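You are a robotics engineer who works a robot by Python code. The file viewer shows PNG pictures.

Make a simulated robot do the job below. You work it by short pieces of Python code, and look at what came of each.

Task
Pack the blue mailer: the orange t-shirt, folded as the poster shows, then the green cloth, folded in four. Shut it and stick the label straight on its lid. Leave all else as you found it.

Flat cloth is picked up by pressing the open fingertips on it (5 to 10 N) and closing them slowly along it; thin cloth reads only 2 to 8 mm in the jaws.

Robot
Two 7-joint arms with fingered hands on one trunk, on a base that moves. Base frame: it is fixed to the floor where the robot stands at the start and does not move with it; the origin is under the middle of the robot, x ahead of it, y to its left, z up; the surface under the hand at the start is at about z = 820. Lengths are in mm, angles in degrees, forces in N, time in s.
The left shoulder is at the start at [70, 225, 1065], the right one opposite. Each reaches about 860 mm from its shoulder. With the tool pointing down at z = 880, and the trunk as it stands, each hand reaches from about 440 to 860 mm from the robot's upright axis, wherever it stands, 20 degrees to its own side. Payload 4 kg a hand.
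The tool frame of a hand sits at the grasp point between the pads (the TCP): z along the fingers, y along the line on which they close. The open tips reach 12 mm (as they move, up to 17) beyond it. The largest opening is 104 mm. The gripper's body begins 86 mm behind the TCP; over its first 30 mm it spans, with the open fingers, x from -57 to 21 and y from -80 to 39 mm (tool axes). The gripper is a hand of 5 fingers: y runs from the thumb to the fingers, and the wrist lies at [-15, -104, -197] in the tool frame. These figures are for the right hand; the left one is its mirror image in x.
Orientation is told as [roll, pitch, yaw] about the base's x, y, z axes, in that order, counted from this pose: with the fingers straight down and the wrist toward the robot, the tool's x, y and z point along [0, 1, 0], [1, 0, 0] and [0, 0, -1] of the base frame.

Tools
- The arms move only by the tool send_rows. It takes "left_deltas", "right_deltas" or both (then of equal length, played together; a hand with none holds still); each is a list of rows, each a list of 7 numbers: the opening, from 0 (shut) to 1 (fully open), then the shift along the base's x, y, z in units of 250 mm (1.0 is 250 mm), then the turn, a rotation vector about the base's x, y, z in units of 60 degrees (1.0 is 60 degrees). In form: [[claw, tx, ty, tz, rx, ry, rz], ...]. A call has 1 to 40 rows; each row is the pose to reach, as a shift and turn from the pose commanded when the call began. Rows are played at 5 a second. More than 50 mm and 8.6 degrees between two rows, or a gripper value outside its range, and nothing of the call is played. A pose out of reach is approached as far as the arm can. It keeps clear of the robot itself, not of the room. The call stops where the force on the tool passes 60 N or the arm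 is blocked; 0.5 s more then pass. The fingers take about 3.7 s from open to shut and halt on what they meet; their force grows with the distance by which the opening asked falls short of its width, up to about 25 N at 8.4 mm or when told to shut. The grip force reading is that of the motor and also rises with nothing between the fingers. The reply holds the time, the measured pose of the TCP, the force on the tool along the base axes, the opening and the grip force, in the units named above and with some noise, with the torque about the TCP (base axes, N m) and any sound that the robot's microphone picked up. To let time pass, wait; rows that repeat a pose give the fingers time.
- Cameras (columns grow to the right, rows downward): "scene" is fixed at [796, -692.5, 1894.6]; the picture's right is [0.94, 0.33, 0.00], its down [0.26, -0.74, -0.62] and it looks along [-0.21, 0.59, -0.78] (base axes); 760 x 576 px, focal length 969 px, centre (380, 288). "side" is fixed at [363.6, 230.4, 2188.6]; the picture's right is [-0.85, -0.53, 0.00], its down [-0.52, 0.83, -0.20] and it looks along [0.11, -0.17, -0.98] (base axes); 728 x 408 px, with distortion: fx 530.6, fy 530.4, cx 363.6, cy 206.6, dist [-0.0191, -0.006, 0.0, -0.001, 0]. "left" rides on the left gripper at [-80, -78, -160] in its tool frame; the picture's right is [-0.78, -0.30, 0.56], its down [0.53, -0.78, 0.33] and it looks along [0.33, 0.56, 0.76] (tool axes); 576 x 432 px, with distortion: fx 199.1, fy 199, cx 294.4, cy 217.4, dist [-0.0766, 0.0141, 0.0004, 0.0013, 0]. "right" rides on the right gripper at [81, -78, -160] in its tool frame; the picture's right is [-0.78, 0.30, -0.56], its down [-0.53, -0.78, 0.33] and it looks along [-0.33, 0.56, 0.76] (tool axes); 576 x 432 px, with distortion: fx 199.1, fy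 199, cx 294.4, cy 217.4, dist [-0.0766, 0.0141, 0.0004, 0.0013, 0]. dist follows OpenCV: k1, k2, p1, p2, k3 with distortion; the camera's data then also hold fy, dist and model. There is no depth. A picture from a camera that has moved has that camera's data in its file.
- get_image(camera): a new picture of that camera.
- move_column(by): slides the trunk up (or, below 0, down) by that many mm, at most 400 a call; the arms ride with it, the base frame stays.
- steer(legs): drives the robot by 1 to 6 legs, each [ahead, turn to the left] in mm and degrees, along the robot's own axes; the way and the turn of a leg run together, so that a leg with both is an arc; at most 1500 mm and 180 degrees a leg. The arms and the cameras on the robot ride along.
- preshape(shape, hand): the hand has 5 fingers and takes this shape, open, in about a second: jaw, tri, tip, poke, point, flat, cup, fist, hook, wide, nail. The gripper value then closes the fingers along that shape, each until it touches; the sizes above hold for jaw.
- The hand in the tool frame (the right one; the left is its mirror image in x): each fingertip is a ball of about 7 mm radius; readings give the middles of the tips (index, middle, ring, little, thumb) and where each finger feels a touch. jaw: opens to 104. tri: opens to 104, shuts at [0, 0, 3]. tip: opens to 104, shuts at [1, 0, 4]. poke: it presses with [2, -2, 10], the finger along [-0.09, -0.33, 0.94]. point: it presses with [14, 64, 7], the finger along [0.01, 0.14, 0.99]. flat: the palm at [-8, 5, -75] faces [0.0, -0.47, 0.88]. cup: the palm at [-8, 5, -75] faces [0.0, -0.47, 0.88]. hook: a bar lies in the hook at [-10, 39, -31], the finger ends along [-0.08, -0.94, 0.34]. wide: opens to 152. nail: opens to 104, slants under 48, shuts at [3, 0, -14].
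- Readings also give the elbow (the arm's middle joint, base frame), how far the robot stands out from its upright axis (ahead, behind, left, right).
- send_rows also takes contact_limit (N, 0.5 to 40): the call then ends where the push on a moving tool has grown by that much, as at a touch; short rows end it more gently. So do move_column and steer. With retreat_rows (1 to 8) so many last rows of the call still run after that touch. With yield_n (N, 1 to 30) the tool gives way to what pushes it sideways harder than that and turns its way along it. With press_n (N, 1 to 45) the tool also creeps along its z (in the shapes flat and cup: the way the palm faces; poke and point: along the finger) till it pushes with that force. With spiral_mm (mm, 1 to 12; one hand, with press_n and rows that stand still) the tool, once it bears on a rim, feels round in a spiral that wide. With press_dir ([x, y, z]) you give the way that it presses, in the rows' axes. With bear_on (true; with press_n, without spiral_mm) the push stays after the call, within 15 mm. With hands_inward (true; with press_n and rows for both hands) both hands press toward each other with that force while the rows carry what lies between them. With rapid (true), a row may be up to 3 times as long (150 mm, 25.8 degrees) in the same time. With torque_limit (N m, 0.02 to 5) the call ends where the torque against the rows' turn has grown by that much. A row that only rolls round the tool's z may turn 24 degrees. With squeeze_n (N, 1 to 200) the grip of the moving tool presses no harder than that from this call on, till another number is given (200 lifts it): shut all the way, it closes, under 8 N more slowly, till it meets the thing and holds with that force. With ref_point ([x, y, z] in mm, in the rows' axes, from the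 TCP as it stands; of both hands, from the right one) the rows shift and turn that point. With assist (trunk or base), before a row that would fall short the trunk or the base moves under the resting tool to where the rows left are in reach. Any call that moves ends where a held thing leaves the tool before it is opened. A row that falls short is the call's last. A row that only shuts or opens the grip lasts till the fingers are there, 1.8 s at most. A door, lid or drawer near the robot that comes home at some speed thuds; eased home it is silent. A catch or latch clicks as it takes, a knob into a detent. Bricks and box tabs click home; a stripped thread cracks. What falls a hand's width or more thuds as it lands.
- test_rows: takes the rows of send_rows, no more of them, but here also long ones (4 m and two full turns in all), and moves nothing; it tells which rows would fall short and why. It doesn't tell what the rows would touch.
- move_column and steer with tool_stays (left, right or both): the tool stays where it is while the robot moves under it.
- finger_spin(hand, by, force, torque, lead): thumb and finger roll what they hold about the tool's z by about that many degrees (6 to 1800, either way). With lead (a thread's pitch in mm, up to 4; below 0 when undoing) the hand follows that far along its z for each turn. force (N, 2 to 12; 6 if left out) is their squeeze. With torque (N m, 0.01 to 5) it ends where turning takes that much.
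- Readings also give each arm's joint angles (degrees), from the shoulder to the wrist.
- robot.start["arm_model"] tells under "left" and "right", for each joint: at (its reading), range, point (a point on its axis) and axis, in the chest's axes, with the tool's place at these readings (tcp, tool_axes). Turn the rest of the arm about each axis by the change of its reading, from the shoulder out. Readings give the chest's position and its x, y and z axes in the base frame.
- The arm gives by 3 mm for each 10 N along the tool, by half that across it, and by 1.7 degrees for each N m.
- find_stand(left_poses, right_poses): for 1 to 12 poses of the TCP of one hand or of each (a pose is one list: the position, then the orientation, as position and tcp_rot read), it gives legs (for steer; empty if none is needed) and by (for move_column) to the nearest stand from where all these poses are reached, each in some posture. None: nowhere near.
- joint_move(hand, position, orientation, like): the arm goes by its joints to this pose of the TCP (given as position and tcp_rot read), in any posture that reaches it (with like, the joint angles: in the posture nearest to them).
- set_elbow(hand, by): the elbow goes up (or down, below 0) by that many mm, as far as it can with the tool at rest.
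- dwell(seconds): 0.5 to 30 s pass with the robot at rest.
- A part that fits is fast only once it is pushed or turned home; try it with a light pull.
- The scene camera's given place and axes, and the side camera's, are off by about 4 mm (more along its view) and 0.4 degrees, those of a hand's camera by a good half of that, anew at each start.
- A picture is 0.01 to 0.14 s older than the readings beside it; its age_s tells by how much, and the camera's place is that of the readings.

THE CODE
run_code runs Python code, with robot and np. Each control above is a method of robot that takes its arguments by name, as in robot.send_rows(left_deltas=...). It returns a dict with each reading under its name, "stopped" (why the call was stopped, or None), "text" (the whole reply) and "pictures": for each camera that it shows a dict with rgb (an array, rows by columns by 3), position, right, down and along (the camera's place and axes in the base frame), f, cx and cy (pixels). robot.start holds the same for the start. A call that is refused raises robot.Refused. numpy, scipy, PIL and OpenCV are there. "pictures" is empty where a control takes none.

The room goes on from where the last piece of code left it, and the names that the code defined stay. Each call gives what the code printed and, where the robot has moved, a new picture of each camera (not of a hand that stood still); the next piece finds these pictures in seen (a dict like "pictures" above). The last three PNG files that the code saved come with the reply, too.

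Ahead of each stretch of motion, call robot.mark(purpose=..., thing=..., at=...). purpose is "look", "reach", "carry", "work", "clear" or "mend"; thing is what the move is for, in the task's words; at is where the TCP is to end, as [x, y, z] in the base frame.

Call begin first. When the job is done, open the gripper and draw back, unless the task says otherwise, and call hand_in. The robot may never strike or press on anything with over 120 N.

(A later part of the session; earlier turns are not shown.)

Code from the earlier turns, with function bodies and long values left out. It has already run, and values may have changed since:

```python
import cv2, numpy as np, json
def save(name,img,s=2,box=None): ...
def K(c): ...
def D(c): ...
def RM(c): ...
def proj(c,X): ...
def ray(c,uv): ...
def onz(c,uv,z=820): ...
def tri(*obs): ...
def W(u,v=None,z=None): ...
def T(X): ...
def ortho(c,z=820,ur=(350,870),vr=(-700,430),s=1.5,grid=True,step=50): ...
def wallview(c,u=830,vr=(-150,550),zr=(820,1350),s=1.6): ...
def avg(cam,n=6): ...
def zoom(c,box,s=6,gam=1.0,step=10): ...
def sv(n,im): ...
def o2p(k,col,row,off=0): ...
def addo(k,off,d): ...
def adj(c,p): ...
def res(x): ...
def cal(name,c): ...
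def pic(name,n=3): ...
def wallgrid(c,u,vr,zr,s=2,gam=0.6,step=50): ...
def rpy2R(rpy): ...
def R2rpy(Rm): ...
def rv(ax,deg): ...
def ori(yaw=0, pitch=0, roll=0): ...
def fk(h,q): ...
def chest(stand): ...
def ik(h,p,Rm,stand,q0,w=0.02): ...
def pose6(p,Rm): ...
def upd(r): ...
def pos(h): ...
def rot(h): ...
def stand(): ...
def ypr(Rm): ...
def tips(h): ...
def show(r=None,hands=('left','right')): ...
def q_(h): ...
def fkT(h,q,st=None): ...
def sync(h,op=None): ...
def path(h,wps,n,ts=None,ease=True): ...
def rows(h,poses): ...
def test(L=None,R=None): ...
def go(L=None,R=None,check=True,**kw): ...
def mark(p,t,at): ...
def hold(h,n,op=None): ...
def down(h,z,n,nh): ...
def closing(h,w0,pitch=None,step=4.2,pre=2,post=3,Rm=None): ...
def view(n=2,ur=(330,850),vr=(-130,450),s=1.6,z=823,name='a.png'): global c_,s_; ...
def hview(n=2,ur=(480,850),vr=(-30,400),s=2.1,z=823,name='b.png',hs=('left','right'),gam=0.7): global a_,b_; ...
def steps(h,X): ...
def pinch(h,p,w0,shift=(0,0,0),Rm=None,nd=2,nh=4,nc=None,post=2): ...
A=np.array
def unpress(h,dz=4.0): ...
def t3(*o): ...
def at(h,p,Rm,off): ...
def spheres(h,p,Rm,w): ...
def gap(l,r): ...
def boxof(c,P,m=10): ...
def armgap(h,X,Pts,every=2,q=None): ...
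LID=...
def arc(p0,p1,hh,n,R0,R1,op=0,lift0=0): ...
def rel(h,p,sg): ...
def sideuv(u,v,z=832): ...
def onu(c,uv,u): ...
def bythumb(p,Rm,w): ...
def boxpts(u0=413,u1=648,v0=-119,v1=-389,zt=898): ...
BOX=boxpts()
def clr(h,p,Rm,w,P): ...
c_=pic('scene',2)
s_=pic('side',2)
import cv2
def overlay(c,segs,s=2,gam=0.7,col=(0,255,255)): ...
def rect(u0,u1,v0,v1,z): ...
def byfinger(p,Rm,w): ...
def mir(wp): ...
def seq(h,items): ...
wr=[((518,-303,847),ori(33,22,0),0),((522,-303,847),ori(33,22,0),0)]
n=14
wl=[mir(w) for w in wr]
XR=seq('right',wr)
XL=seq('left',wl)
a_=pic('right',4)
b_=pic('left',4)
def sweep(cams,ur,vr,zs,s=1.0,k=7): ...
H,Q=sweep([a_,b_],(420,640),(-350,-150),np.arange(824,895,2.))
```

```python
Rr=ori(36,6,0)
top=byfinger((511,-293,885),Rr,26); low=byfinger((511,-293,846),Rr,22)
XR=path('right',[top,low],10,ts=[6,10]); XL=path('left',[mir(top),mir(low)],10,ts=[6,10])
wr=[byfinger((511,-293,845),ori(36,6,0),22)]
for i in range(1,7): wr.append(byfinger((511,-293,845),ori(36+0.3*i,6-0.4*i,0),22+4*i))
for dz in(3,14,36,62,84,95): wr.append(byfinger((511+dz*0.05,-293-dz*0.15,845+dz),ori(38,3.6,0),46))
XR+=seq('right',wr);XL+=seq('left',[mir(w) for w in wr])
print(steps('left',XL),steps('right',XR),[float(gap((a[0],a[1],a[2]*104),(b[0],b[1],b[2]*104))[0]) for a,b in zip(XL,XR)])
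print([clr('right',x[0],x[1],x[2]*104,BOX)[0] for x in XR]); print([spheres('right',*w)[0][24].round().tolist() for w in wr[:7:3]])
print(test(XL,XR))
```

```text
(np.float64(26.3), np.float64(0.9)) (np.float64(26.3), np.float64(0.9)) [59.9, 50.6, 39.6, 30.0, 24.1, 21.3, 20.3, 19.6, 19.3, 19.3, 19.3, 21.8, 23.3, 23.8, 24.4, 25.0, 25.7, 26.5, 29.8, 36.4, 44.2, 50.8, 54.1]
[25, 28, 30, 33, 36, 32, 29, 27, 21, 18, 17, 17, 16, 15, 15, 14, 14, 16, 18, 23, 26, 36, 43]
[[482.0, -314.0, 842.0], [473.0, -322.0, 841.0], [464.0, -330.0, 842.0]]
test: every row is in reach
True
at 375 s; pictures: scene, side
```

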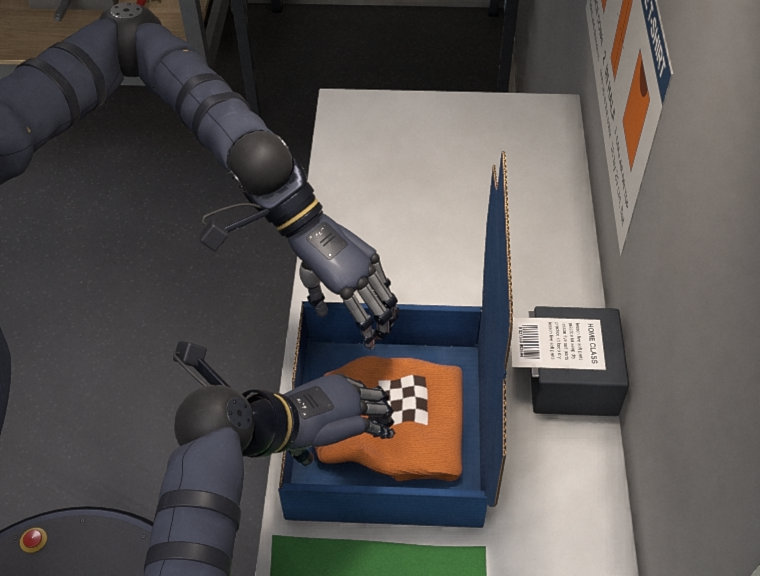

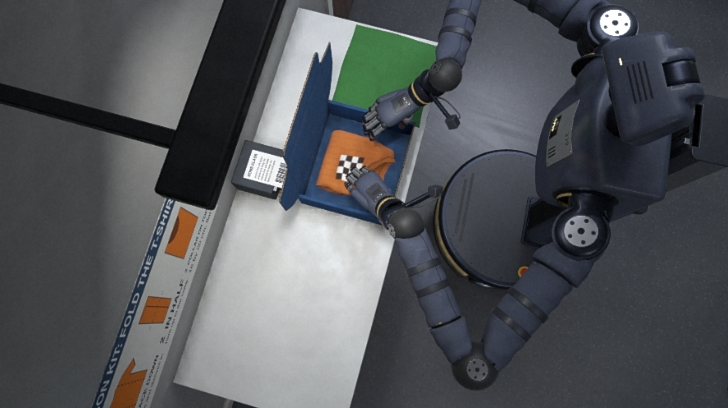

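```python
Rr=ori(37,5,0)
top=byfinger((504,-292,882),Rr,14); low=byfinger((504,-292,846),Rr,10)
XR=path('right',[top,low],12,ts=[8.5,12]); XL=path('left',[mir(top),mir(low)],12,ts=[8.5,12])
wr=[byfinger((504,-292,844),ori(37,5,0),10)]
for i in range(1,8): wr.append(byfinger((504,-292,844),ori(37,5-0.3*i,0),10+4*i))
for dz in(3,14,36,62,84,95): wr.append(byfinger((504+dz*0.05,-292-dz*0.15,844+dz),ori(37,2.9,0),38))
XR+=seq('right',wr);XL+=seq('left',[mir(w) for w in wr])
g=[float(gap((a[0],a[1],a[2]*104),(b[0],b[1],b[2]*104))[0]) for a,b in zip(XL,XR)]
cl=[clr('right',x[0],x[1],x[2]*104,BOX)[0] for x in XR]
print(steps('left',XL),g,cl,[spheres('right',*w)[0][24].round().tolist() for w in wr[:8:7]])
if min(g)>12 and min(cl)>=8:
    mark('work','orange t-shirt',(wr[7][0][0],-256,845))
    r=go(L=XL,R=XR)
    view(2,(380,720),(-430,-80),2.6,845)
```

```text
(np.float64(26.3), np.float64(0.8)) [61.1, 54.0, 44.6, 35.3, 27.1, 20.9, 17.4, 14.1, 12.9, 12.1, 11.8, 11.7, 11.7, 13.1, 14.5, 15.9, 17.4, 18.8, 20.2, 21.0, 21.9, 25.2, 31.8, 39.6, 46.2, 49.5] [26, 29, 33, 34, 35, 37, 36, 34, 31, 28, 22, 18, 17, 16, 15, 14, 13, 12, 12, 11, 13, 15, 24, 32, 42, 47] [[485.0, -306.0, 842.0], [463.0, -323.0, 842.0]]
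at 375 s; pictures: none, as the robot has not moved
```

```python
Rr=ori(39,5,0)
top=byfinger((502,-292,882),Rr,14); low=byfinger((502,-292,846),Rr,10)
XR=path('right',[top,low],12,ts=[8.5,12]); XL=path('left',[mir(top),mir(low)],12,ts=[8.5,12])
wr=[byfinger((502,-292,844),ori(39,5,0),10)]
for i in range(1,8): wr.append(byfinger((502,-292,844),ori(39-0.3*i,5-0.3*i,0),10+4*i))
for dz in(3,14,36,62,84,95): wr.append(byfinger((502+dz*0.05,-292-dz*0.15,844+dz),ori(37,2.9,0),38))
XR+=seq('right',wr);XL+=seq('left',[mir(w) for w in wr])
g=[float(gap((a[0],a[1],a[2]*104),(b[0],b[1],b[2]*104))[0]) for a,b in zip(XL,XR)]
cl=[clr('right',x[0],x[1],x[2]*104,BOX)[0] for x in XR]
print(min(g),min(cl))
if min(g)>12 and min(cl)>=8:
    mark('work','orange t-shirt',(wr[7][0][0],-256,845))
    r=go(L=XL,R=XR)
    view(2,(380,720),(-430,-80),2.6,845)
```

```text
14.5 9
test: every row is in reach
t 380.7 stopped: None
  > left joints allow a turn about the tool's z of: [190.0, -140.0]
  > right joints allow a turn about the tool's z of: [130.0, -200.0]
stand [ -20.8 -374.2    2.9 1146.9]
left [ 485.4 -190.1  940.9] ypr [-36.7   2.9  -0.2] F [ 1. -1. -1.] w 39.4 g 0.1 elbow [ 210.  133. 1104.] q [ 75.  58. -75. 117.  71. -58.  22.]
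right [ 485.4 -321.5  942.1] ypr [37.  3. -0.] F [-2.7  1.2 -2.1] w 36.4 g 0.0 elbow [ 369. -711. 1129.] q [ 86.  27. -88. 112.  54. -67.  57.]
at 381 s; pictures: scene, right, left, side, a.png
```

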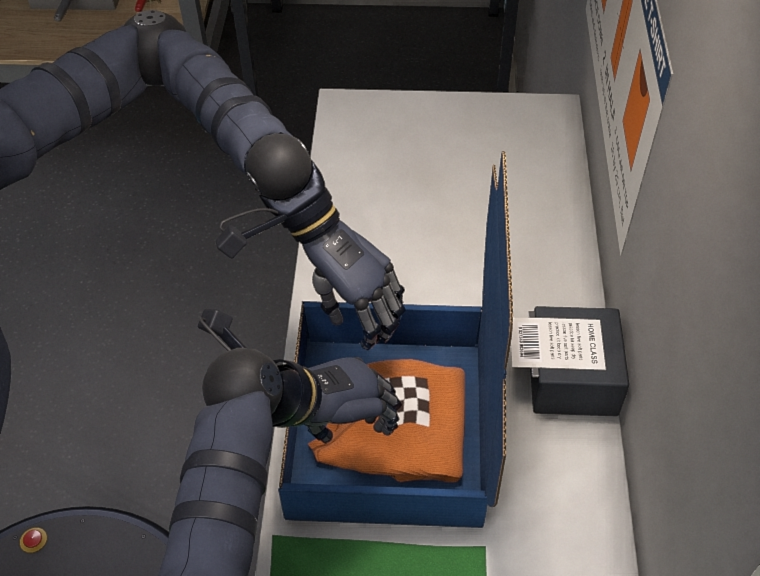

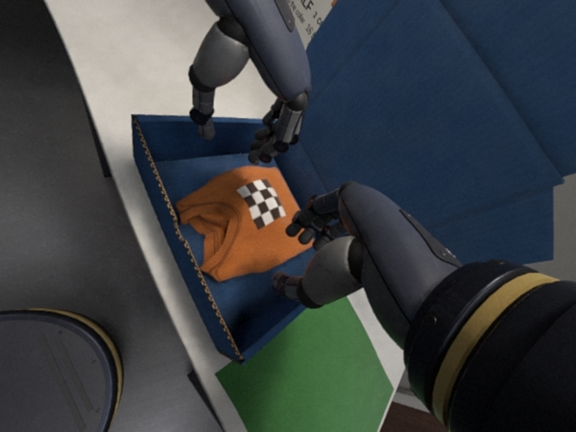

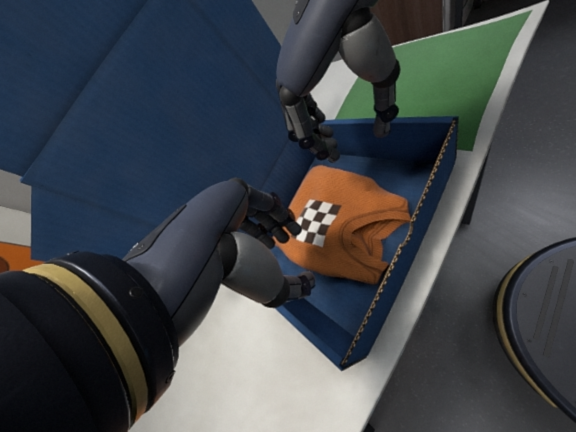

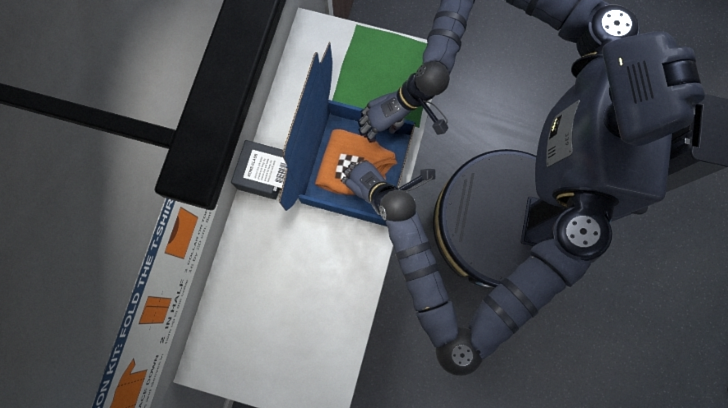

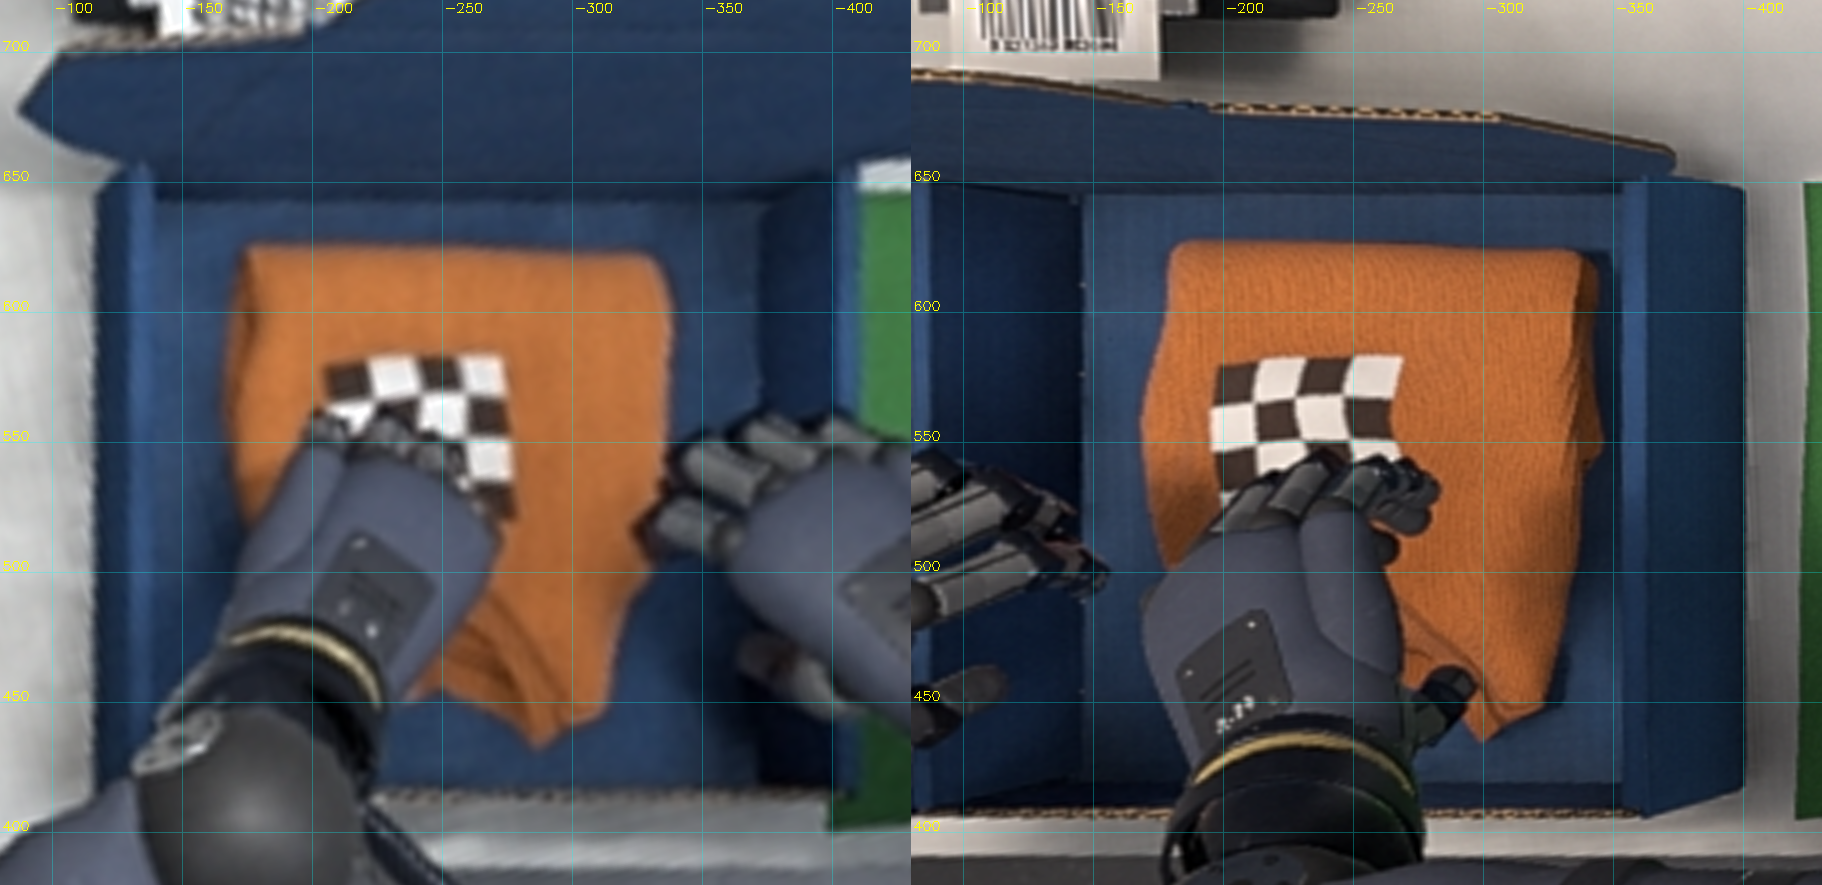

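```python
a_=pic('right',4);b_=pic('left',4)
sv('b.png',np.hstack([zoom(b_,(260,150,430,300),5.6,0.7),zoom(a_,(160,145,330,295),5.6,0.7)]))
hview(3,(405,660),(-390,-120),3.2,846,name='a.png')
H,Q=sweep([a_,b_],(420,640),(-350,-150),np.arange(824,875,2.))
print('v   ',np.arange(-160,-350,-12))
for i in range(10,220,12): print(640-i,' '.join(('%4d'%(H[i,j]-823) if Q[i,j]>0.55 else '   .') for j in range(10,200,12)))
```

```text
v    [-160 -172 -184 -196 -208 -220 -232 -244 -256 -268 -280 -292 -304 -316 -328 -340]
630    .    .    .    .    .    .    .    .   17   17    .    .    .    .    .    .
618    .    .    .    .    .    .    .    .   27   29    .    .    .    .   27    .
606    .    .   33    .    .    .    .   41   39   41    .    .    .    .   29    .
594    .    .   27    .    .    .    .   51   51   51    .    .    .    .   33    .
582    .    .   31    .    .    .    .    .    .   29    .    .    .    .    .    .
570    .   29    .    .   27    .   37   37   37   33    .    .    .    .    .   27
558    .   29    .    .   39    .   39   39   39   37    .    .    .    .   31   29
546    .   29    .    .   39   39   41   39   39   39    .    .    .    .   31    .
534    .    .    .   33   39   41   37   39   35   33    .    .    .    .   29    .
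522    .   23    .    .   37   39   39   39   37   35    .    .    .    .   27    .
510    .   21    .    .    .   41    .    .    .    .    .    .    .    .   25   23
498    .   23    .    .    .    .   29   31   37    .    .    .    .    .   23    .
486    .    .   19    .    .   29    .    .   29   33    .    .    .    .   15    .
474    .    .   19    .    .   27   27   11   25   21   27    .    .   15   13    .
462    .    .   15   17   23   25   19    .    9    .   21   21    .   17    .    .
450    .    .    .   15   23   25   23    7   11   11   19   19   17   17    .    .
438    1    1    1   11    1   21    .    .    .    .    .    .   13    1    .    1
426   23   25   25   25   25   25    .    .   15    .    .   23   25   25   25   25
at 381 s; pictures: b.png, a.png
```

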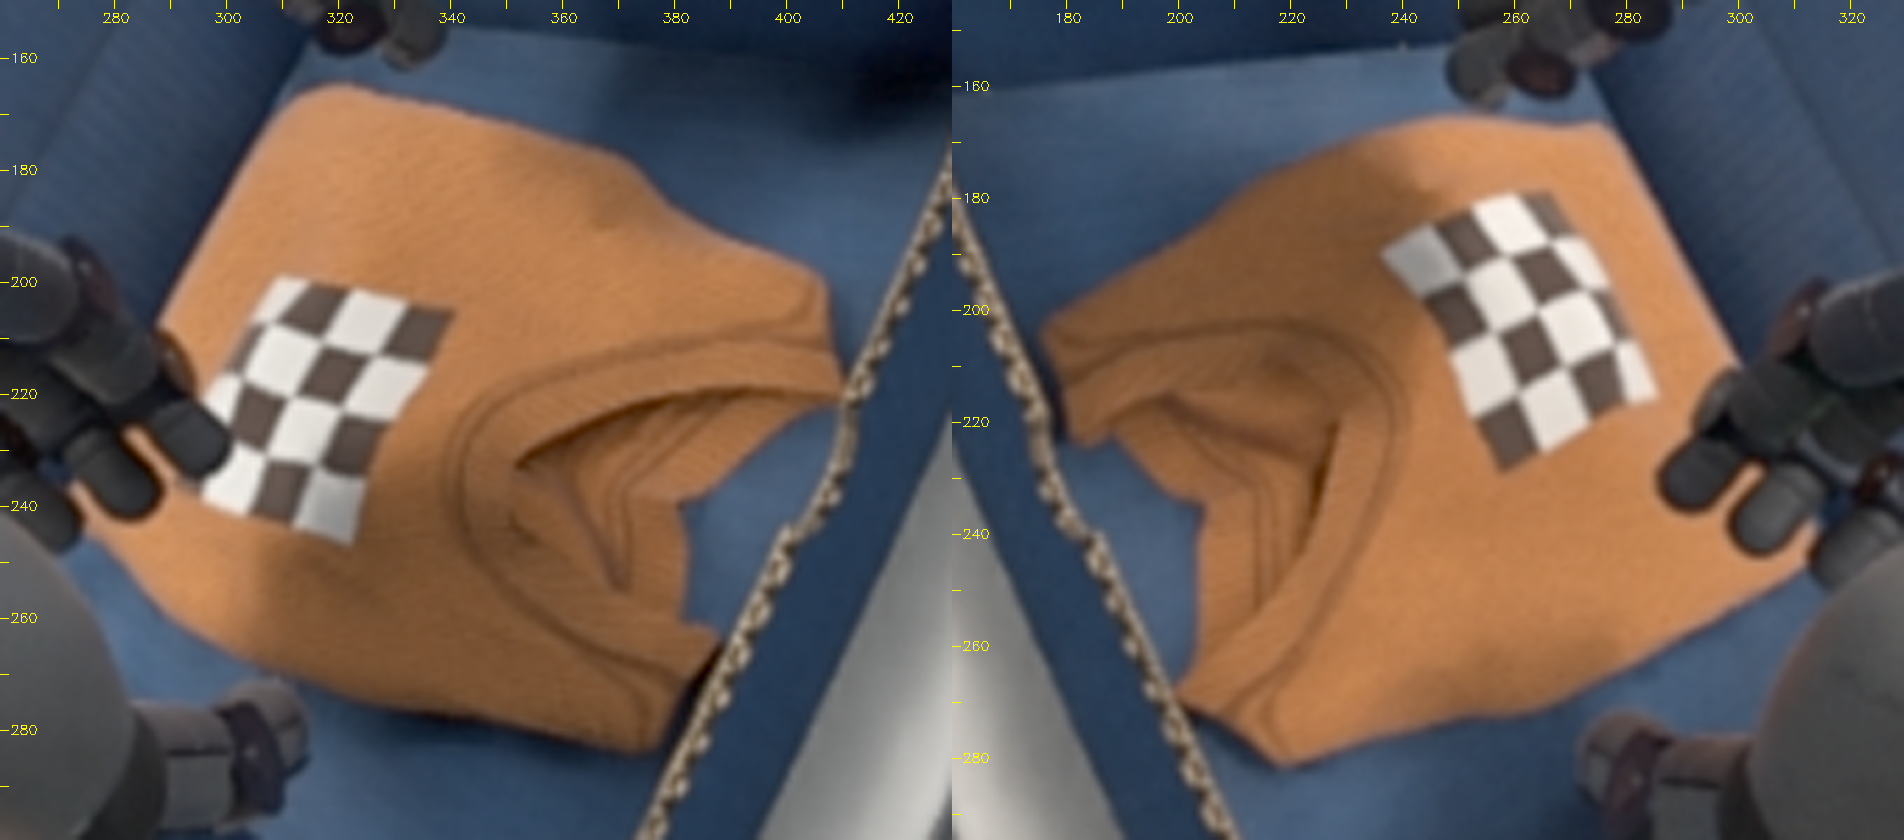

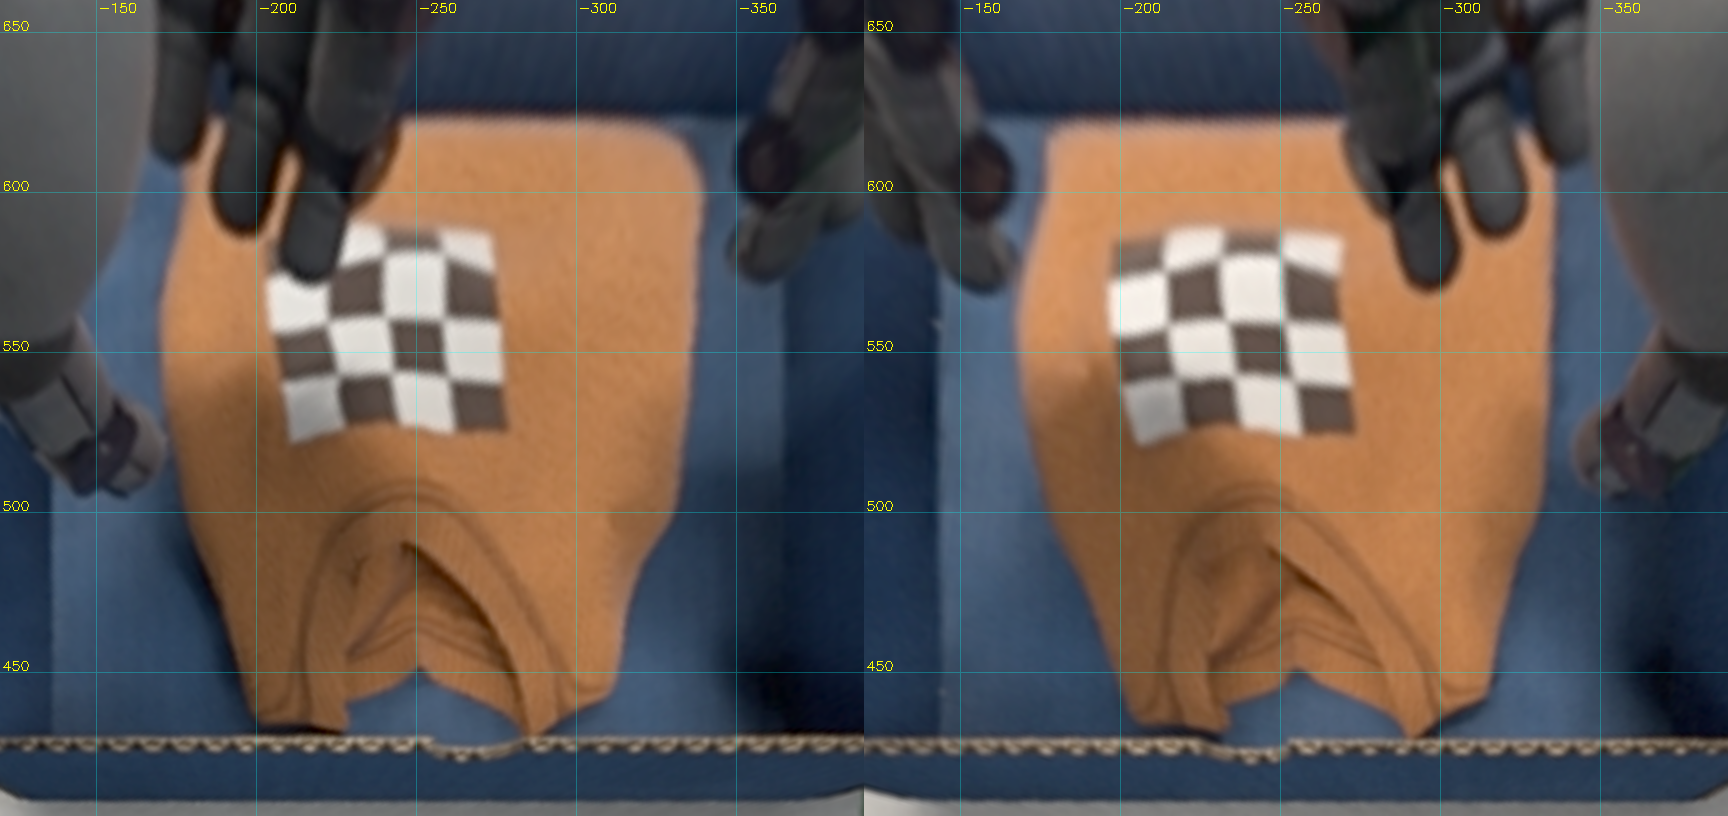

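```python
print(LID.shape,LID.min(0),LID.max(0))
def dots(c,P,s=2,gam=0.7,col=(0,255,255),im=None):
    if im is None: im=cv2.resize((255*(c['rgb']/255.)**gam).astype(np.uint8),None,fx=s,fy=s,interpolation=cv2.INTER_CUBIC)
    for x,y in proj(c,W(A(P,float))):
        if abs(x)<5000 and abs(y)<5000: cv2.circle(im,(int((x+.5)*s),int((y+.5)*s)),1,col,-1)
    return im
a_=pic('right',3);b_=pic('left',3);s_=pic('side',3)
sv('a.png',np.hstack([dots(b_,LID,1.7),dots(a_,LID,1.7)]))
sv('b.png',np.hstack([ortho(c,822,(360,700),(-700,-370),1.9) for c in (s_,b_,a_)]))
```

```text
(561, 3) [ 650. -447.  899.] [ 650.  -63. 1199.]
at 381 s; pictures: a.png, b.png
```

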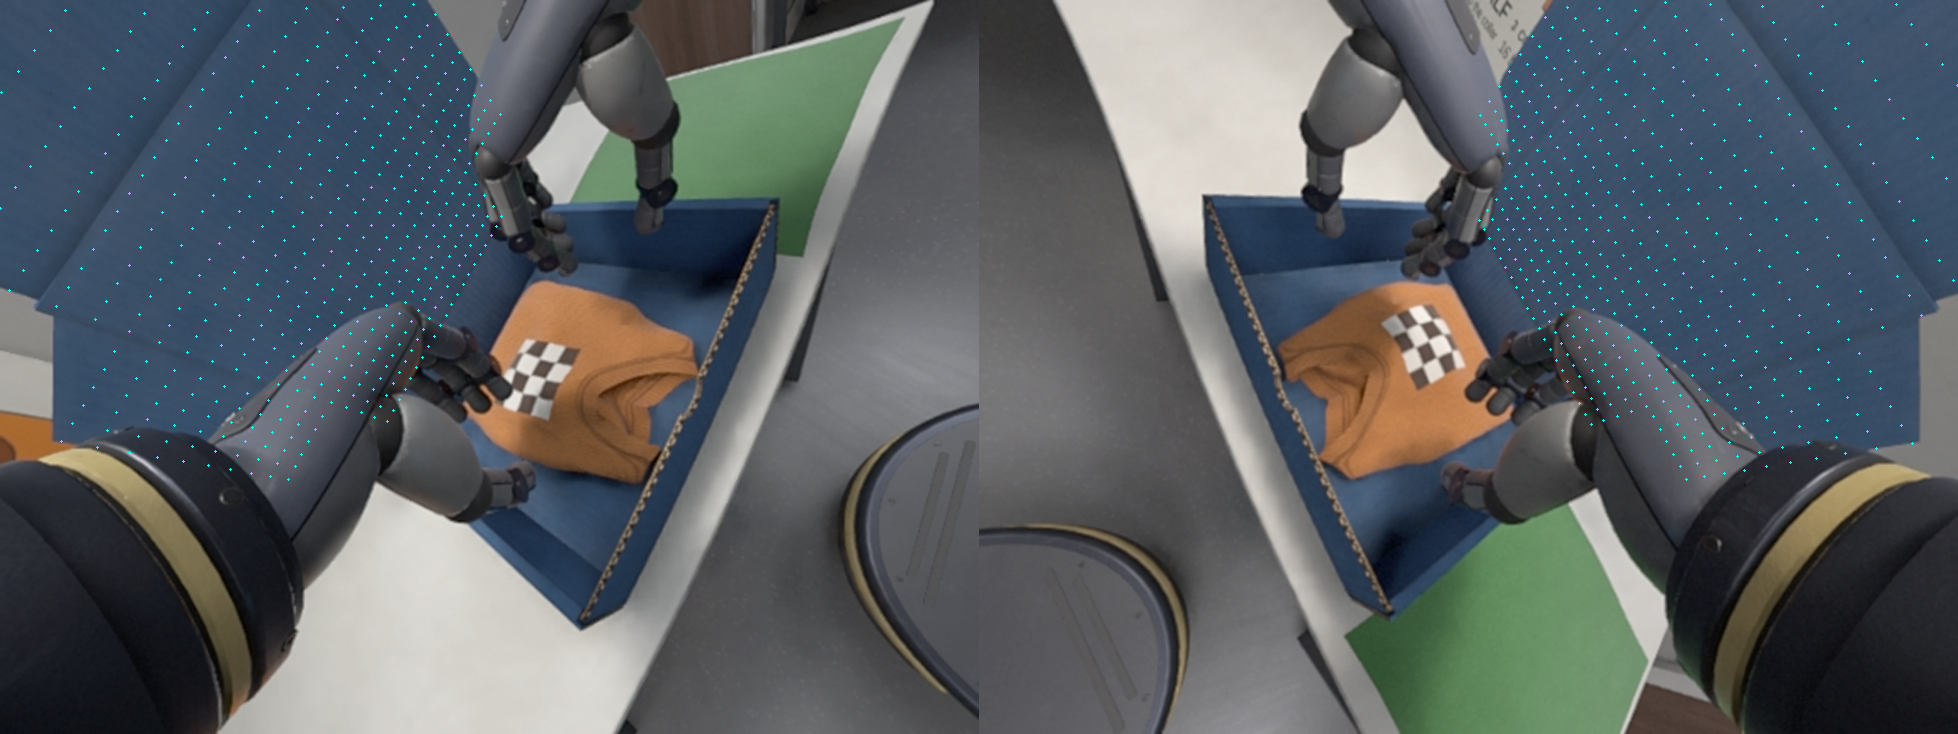

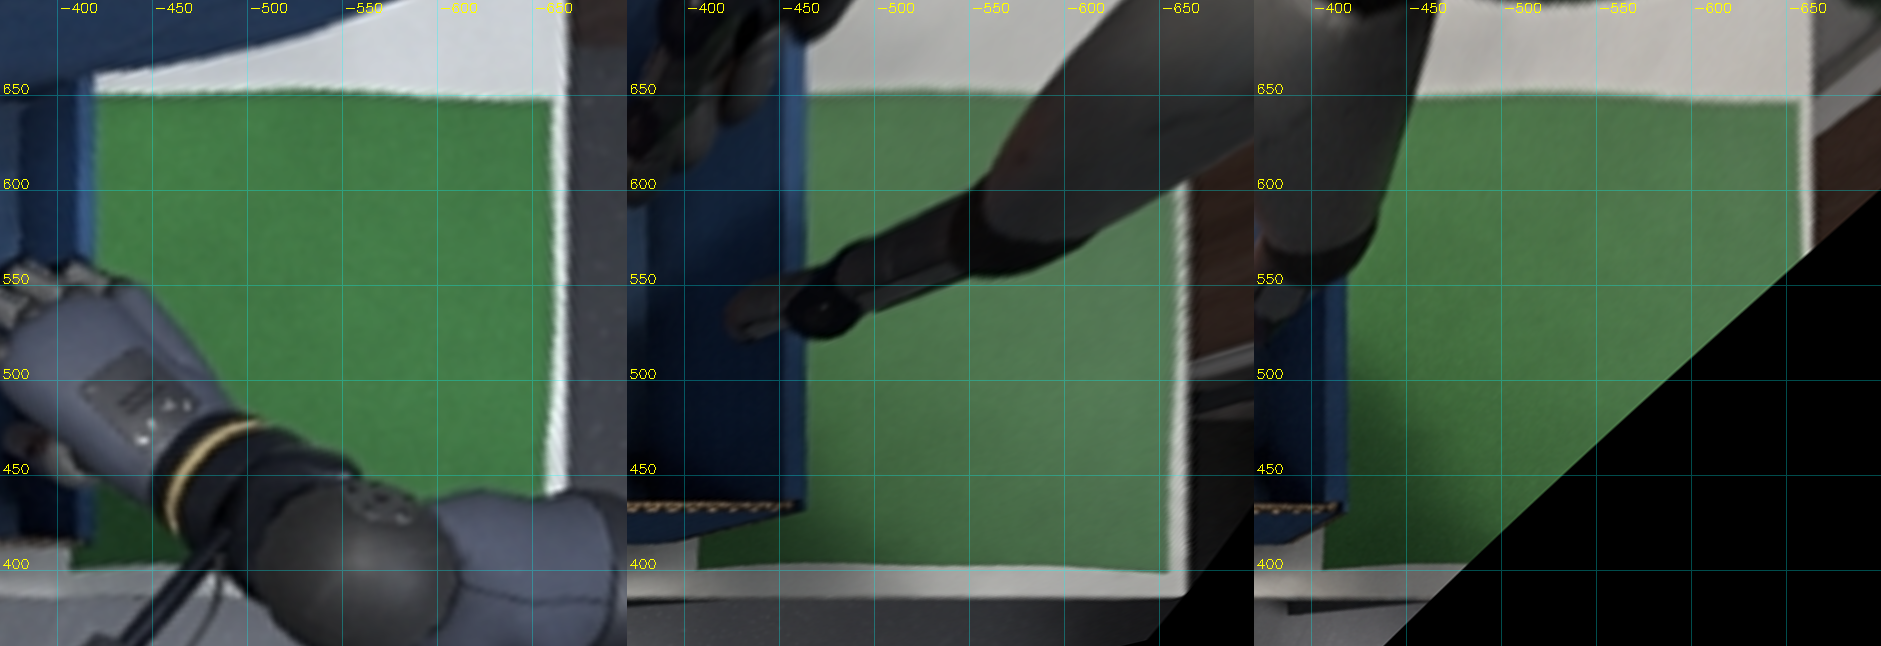

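```python
zs=np.unique(LID[:,2]); print([(int(z),int(LID[LID[:,2]==z,1].min())) for z in zs])
LF=[]
for z in np.arange(899,1201,5.):
    vmin=np.interp(z,zs,[LID[LID[:,2]==k,1].min() for k in zs]); 
    for v in np.r_[np.arange(vmin,-508-vmin,5),-508-vmin]: LF.append((648,v,z))
LF=A(LF)
OB=np.vstack([LF,BOX])
for v in(-450,-460,-470,-480):
  for yaw in(10,0,-10,-20,-30):
    print(v,yaw,[ (rl,clr('left',(633,v,835),ori(yaw,0,rl),38,OB)) for rl in(-12,0,12)])
print(T(ori(0,0,12)@A([0,0,-100.])))
for yl,yr in((0,50),(0,60),(-10,40),(-10,45),(-20,30)):
    print(yl,yr,gap(((633,-466,835),ori(yl,0,0),38),((633,-632,835),ori(yr,0,0),38)))
sv('a.png',zoom(b_,(200,0,340,110),8,0.7))
```

```text
[(899, -377), (914, -377), (929, -377), (944, -377), (959, -377), (960, -447), (974, -377), (975, -447), (989, -377), (990, -447), (1004, -377), (1005, -447), (1019, -377), (1020, -447), (1034, -377), (1035, -447), (1049, -377), (1050, -447), (1064, -377), (1065, -447), (1079, -377), (1080, -447), (1094, -377), (1095, -447), (1109, -377), (1124, -377), (1139, -377), (1154, -377), (1169, -377), (1184, -377), (1199, -377)]
-450 10 [(-12, (-9, 19)), (0, (0, 20)), (12, (7, 20))]
-450 0 [(-12, (-1, 19)), (0, (-2, 20)), (12, (7, 20))]
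-450 -10 [(-12, (-1, 20)), (0, (-3, 20)), (12, (7, 20))]
-450 -20 [(-12, (-3, 20)), (0, (-5, 20)), (12, (7, 20))]
-450 -30 [(-12, (-11, 21)), (0, (-6, 20)), (12, (6, 20))]
-460 10 [(-12, (-3, 19)), (0, (3, 20)), (12, (14, 20))]
-460 0 [(-12, (2, 20)), (0, (2, 20)), (12, (14, 20))]
-460 -10 [(-12, (-1, 20)), (0, (0, 20)), (12, (14, 20))]
-460 -20 [(-12, (-3, 20)), (0, (-1, 20)), (12, (13, 20))]
-460 -30 [(-12, (-11, 21)), (0, (-2, 20)), (12, (13, 20))]
-470 10 [(-12, (2, 19)), (0, (9, 20)), (12, (22, 20))]
-470 0 [(-12, (2, 20)), (0, (7, 20)), (12, (22, 20))]
-470 -10 [(-12, (0, 20)), (0, (5, 20)), (12, (22, 20))]
-470 -20 [(-12, (-3, 21)), (0, (4, 20)), (12, (21, 20))]
-470 -30 [(-12, (-11, 21)), (0, (2, 21)), (12, (20, 20))]
-480 10 [(-12, (9, 20)), (0, (16, 20)), (12, (27, 19))]
-480 0 [(-12, (5, 20)), (0, (14, 20)), (12, (30, 19))]
-480 -10 [(-12, (3, 20)), (0, (12, 20)), (12, (30, 20))]
-480 -20 [(-12, (-3, 21)), (0, (11, 20)), (12, (29, 20))]
-480 -30 [(-12, (-11, 21)), (0, (6, 21)), (12, (28, 20))]
[  0.  -20.8  97.8]
0 50 (np.float64(42.8), 28, 28)
0 60 (np.float64(60.3), 28, 28)
-10 40 (np.float64(34.3), 28, 28)
-10 45 (np.float64(44.0), 28, 28)
-20 30 (np.float64(29.7), 28, 28)
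at 381 s; pictures: a.png
```

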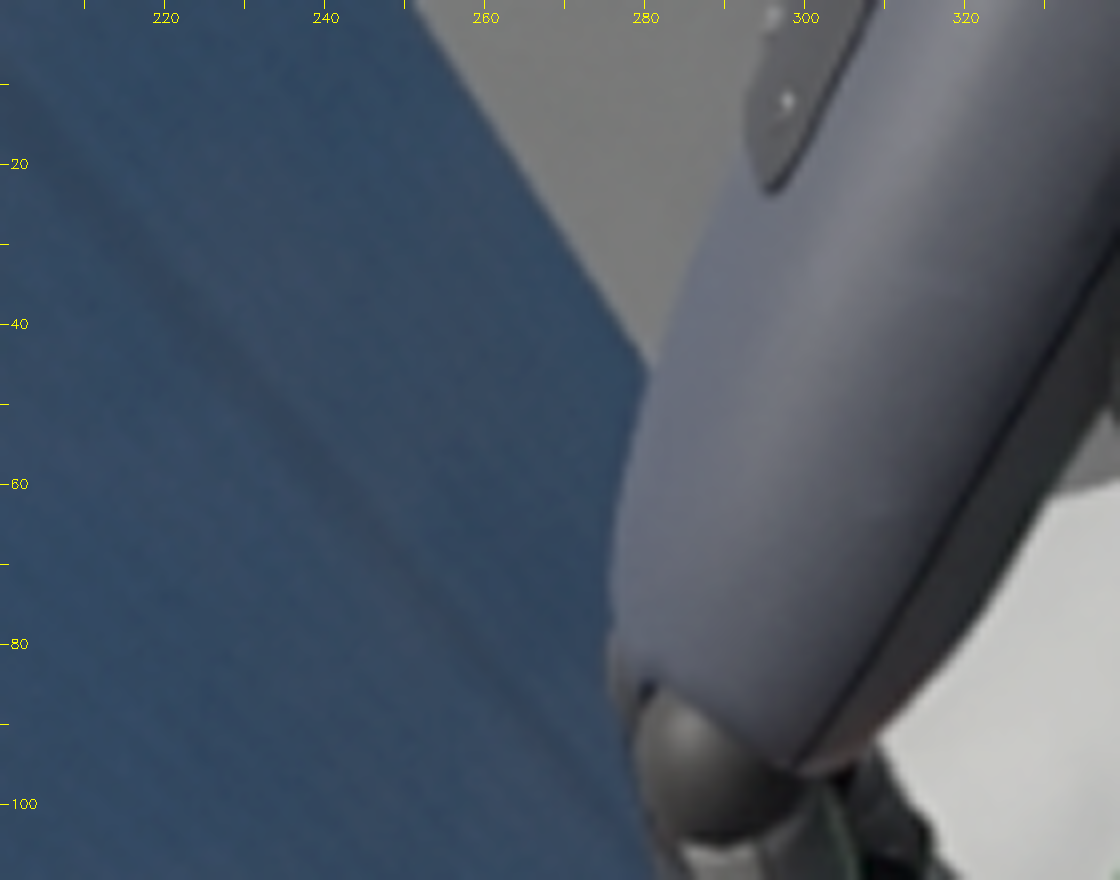

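```python
LF=[]
for z in np.arange(899,1201,5.):
    wd=70*np.sqrt(np.clip((z-899)/95,0,1)) if z<1100 else 0
    vmin=-377-wd
    for v in np.r_[np.arange(vmin,-508-vmin,5),-508-vmin]: LF.append((648,v,z))
LF=A(LF);OB=np.vstack([LF,BOX])
RL=ori(-12,0,7);RR=ori(30,0,5)
PL=(632,-465);PR=(633,-631)
print(clr('left',(*PL,833),RL,36,OB),gap(((*PL,835),RL,36),((*PR,835),RR,36)))
for h,P,Rm in(('left',PL,RL),('right',PR,RR)):
    S,_=spheres(h,(*P,833),Rm,36); print(h,S[[0,5,10,24]].round(1).tolist())
XL=path('left',[((515,-320,962),ori(-30,8,2),36),((565,-452,940),ori(-18,10,6),36),((616,-466,885),ori(-13,5,7),36),((*PL,840),RL,36)],17)
XR=path('right',[((515,-470,962),ori(35,8,2),36),((570,-615,935),ori(32,10,5),36),((618,-631,882),ori(30,5,5),36),((*PR,840),RR,36)],17)
print(steps('left',XL),steps('right',XR),[float(gap((a[0],a[1],36),(b[0],b[1],36))[0]) for a,b in zip(XL,XR)])
print([clr('left',x[0],x[1],36,OB)[0] for x in XL]); print(armgap('left',XL,LF[::3]))
test(XL,XR)
```

```text
(4, 20) (np.float64(12.1), 28, 28)
left [[655.3, -475.7, 829.3], [658.8, -459.2, 831.4], [662.2, -443.0, 836.4], [607.6, -459.4, 830.0]]
right [[651.5, -613.1, 830.5], [660.0, -627.8, 829.1], [668.6, -642.7, 830.6], [611.2, -643.3, 830.0]]
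(np.float64(34.7), np.float64(2.8)) (np.float64(37.1), np.float64(2.1)) [50.8, 51.6, 52.5, 53.5, 54.4, 55.3, 51.5, 46.1, 42.1, 40.1, 40.3, 37.3, 30.9, 24.3, 19.0, 14.9, 12.1]
[58, 63, 69, 75, 75, 70, 58, 48, 42, 40, 29, 11, -8, -6, -9, 0, 1]
[(200, 88), (201, 84), (199, 75), (195, 64), (187, 49), (172, 29), (127, -4), (94, -8), (75, 6), (75, 6)]
test: every row is in reach
at 381 s; pictures: scene, side
```

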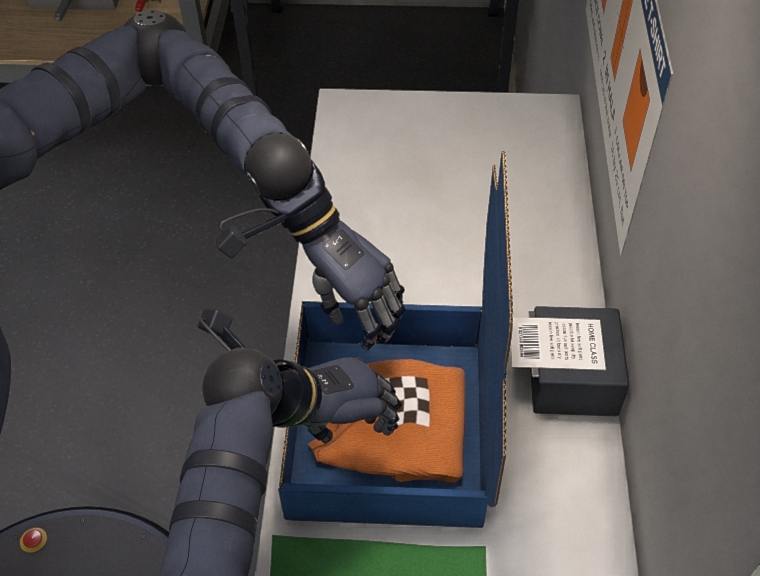

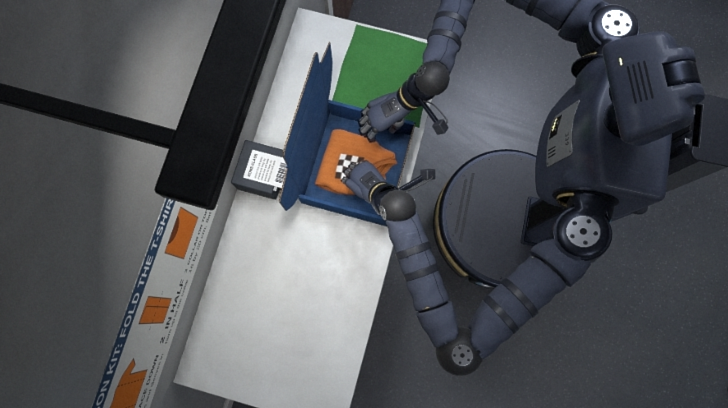

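```python
XL=path('left',[((512,-320,962),ori(-30,10,2),36),((548,-455,935),ori(-18,16,6),36),((572,-468,880),ori(-14,16,7),36)],13)
XR=path('right',[((512,-470,962),ori(35,10,2),36),((552,-615,932),ori(33,14,5),36),((574,-631,880),ori(31,14,5),36)],13)
print(steps('left',XL),steps('right',XR),min(float(gap((a[0],a[1],36),(b[0],b[1],36))[0]) for a,b in zip(XL,XR)),[clr('left',x[0],x[1],36,OB)[0] for x in XL])
mark('reach','green cloth',(573,-550,880))
r=go(L=XL,R=XR)
a_=pic('right',3);b_=pic('left',3)
sv('a.png',np.hstack([dots(b_,LF[::2],1.7),dots(a_,LF[::2],1.7)]))
```

```text
(np.float64(38.5), np.float64(3.4)) (np.float64(40.3), np.float64(1.7)) 43.0 [59, 65, 71, 77, 75, 60, 45, 39, 48, 51, 43, 36, 31]
test: every row is in reach
t 384.5 stopped: None
  > left joints allow a turn about the tool's z of: [130.0, -60.0]
  > right joints allow a turn about the tool's z of: [0.0, 0.0]
stand [ -20.7 -374.5    2.9 1147.6]
left [ 572.9 -468.2  880.6] ypr [-14.2  16.    6.7] F [-1.3 -0.9  0.8] w 37.4 g 0.1 elbow [ 352. -135. 1046.] q [ 72.   3. -88.  87.  20. -77.  71.]
right [ 573.3 -630.7  880.7] ypr [30.8 14.3  5. ] F [-2.4  0.6 -1.7] w 36.1 g 0.0 elbow [ 203. -892. 1113.] q [ 74.  70. -89. 101.  84. -26.   4.]
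at 385 s; pictures: scene, right, left, side, a.png
```

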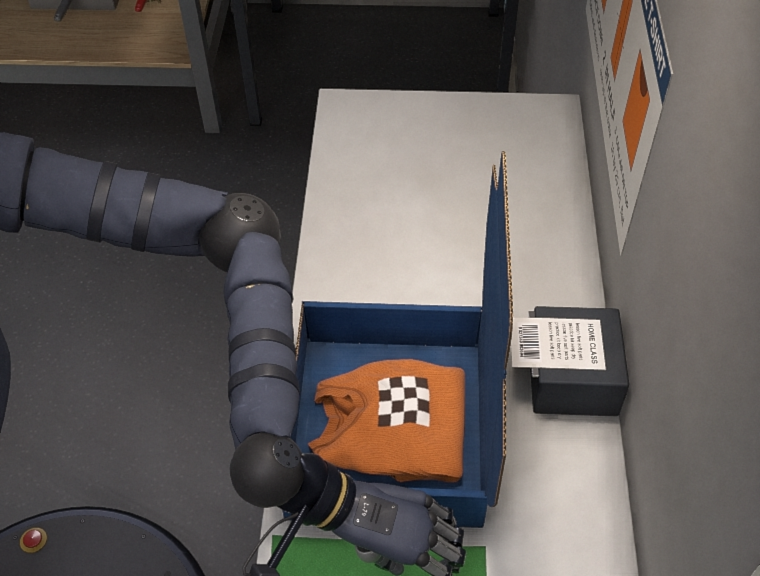

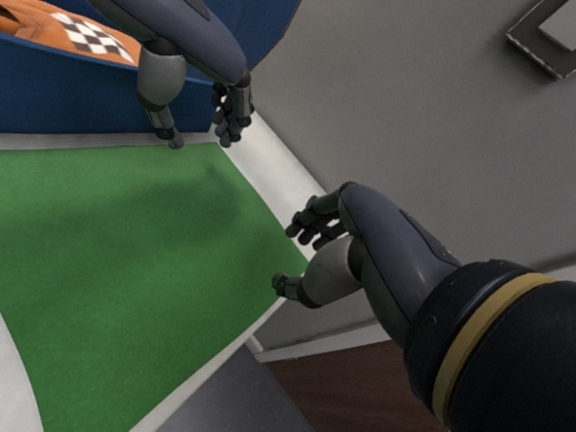

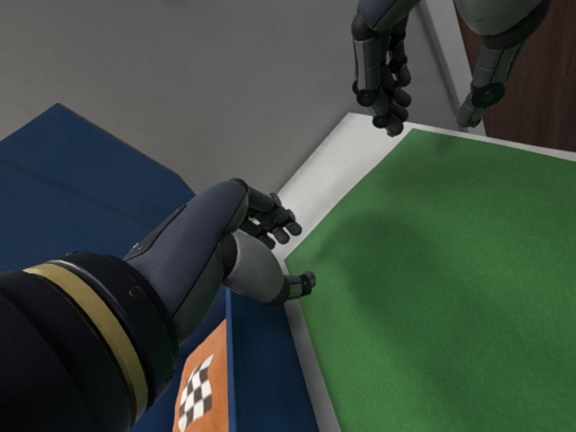

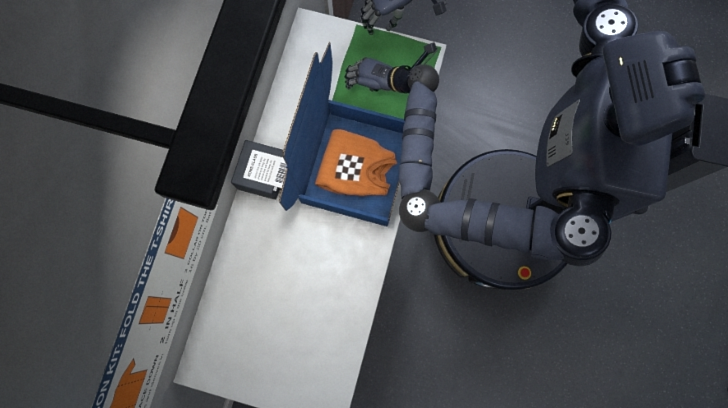

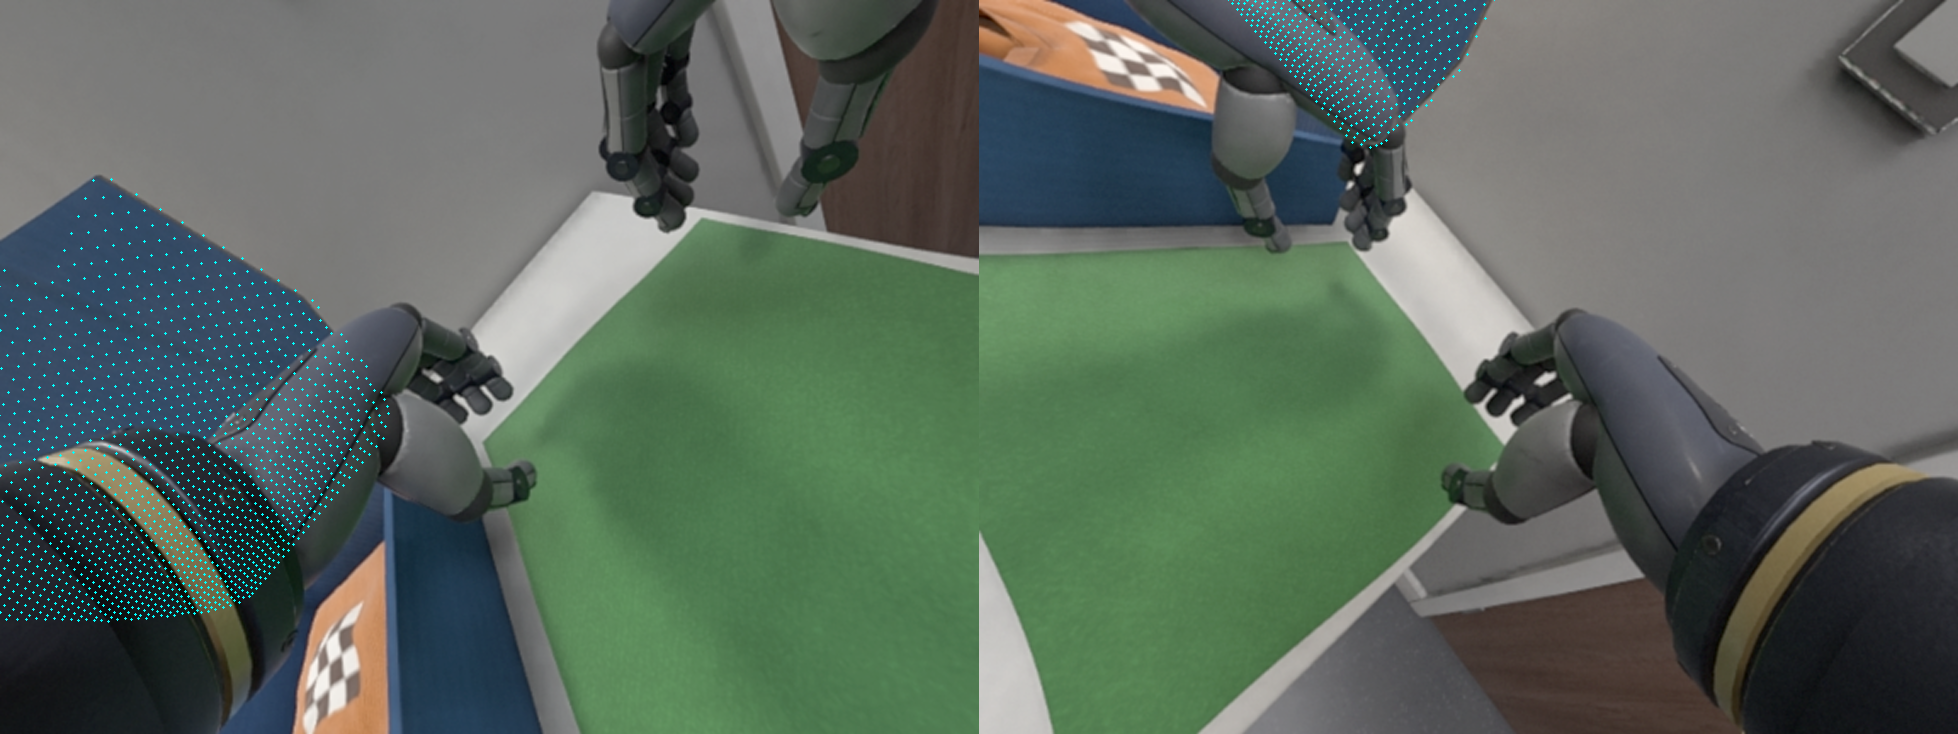

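```python
sv('b.png',np.hstack([ortho(c,822,(380,700),(-690,-380),2.8) for c in (b_,a_)]))
RL=ori(-12,0,7);RR=ori(36,0,5)
PL=(631,-471);PR=(633,-633)
print(clr('left',(*PL,833),RL,36,OB),gap(((*PL,835),RL,36),((*PR,835),RR,36)))
for h,P,Rm in(('left',PL,RL),('right',PR,RR)):
    S,_=spheres(h,(*P,833),Rm,36); print(h,S[[0,5,10,24]].round(1).tolist())
XL=path('left',[((604,-471,853),ori(-13,12,7),36),((*PL,840),RL,36)],7)
XR=path('right',[((606,-633,853),ori(34,10,5),36),((*PR,840),RR,36)],7)
print([float(gap((a[0],a[1],36),(b[0],b[1],36))[0]) for a,b in zip(XL,XR)],[clr('left',x[0],x[1],36,OB)[0] for x in XL])
test(XL,XR)
```

```text
(9, 20) (np.float64(18.5), 28, 28)
left [[654.3, -481.7, 829.3], [657.8, -465.2, 831.4], [661.2, -449.0, 836.4], [606.6, -465.4, 830.0]]
right [[649.6, -613.3, 830.5], [659.5, -627.0, 829.1], [669.6, -640.9, 830.6], [612.6, -647.5, 830.0]]
[42.1, 40.6, 39.0, 33.5, 27.4, 22.1, 18.5] [23, 15, 13, 5, 2, 7, 6]
test: every row is in reach
at 385 s; pictures: scene, side, b.png
```

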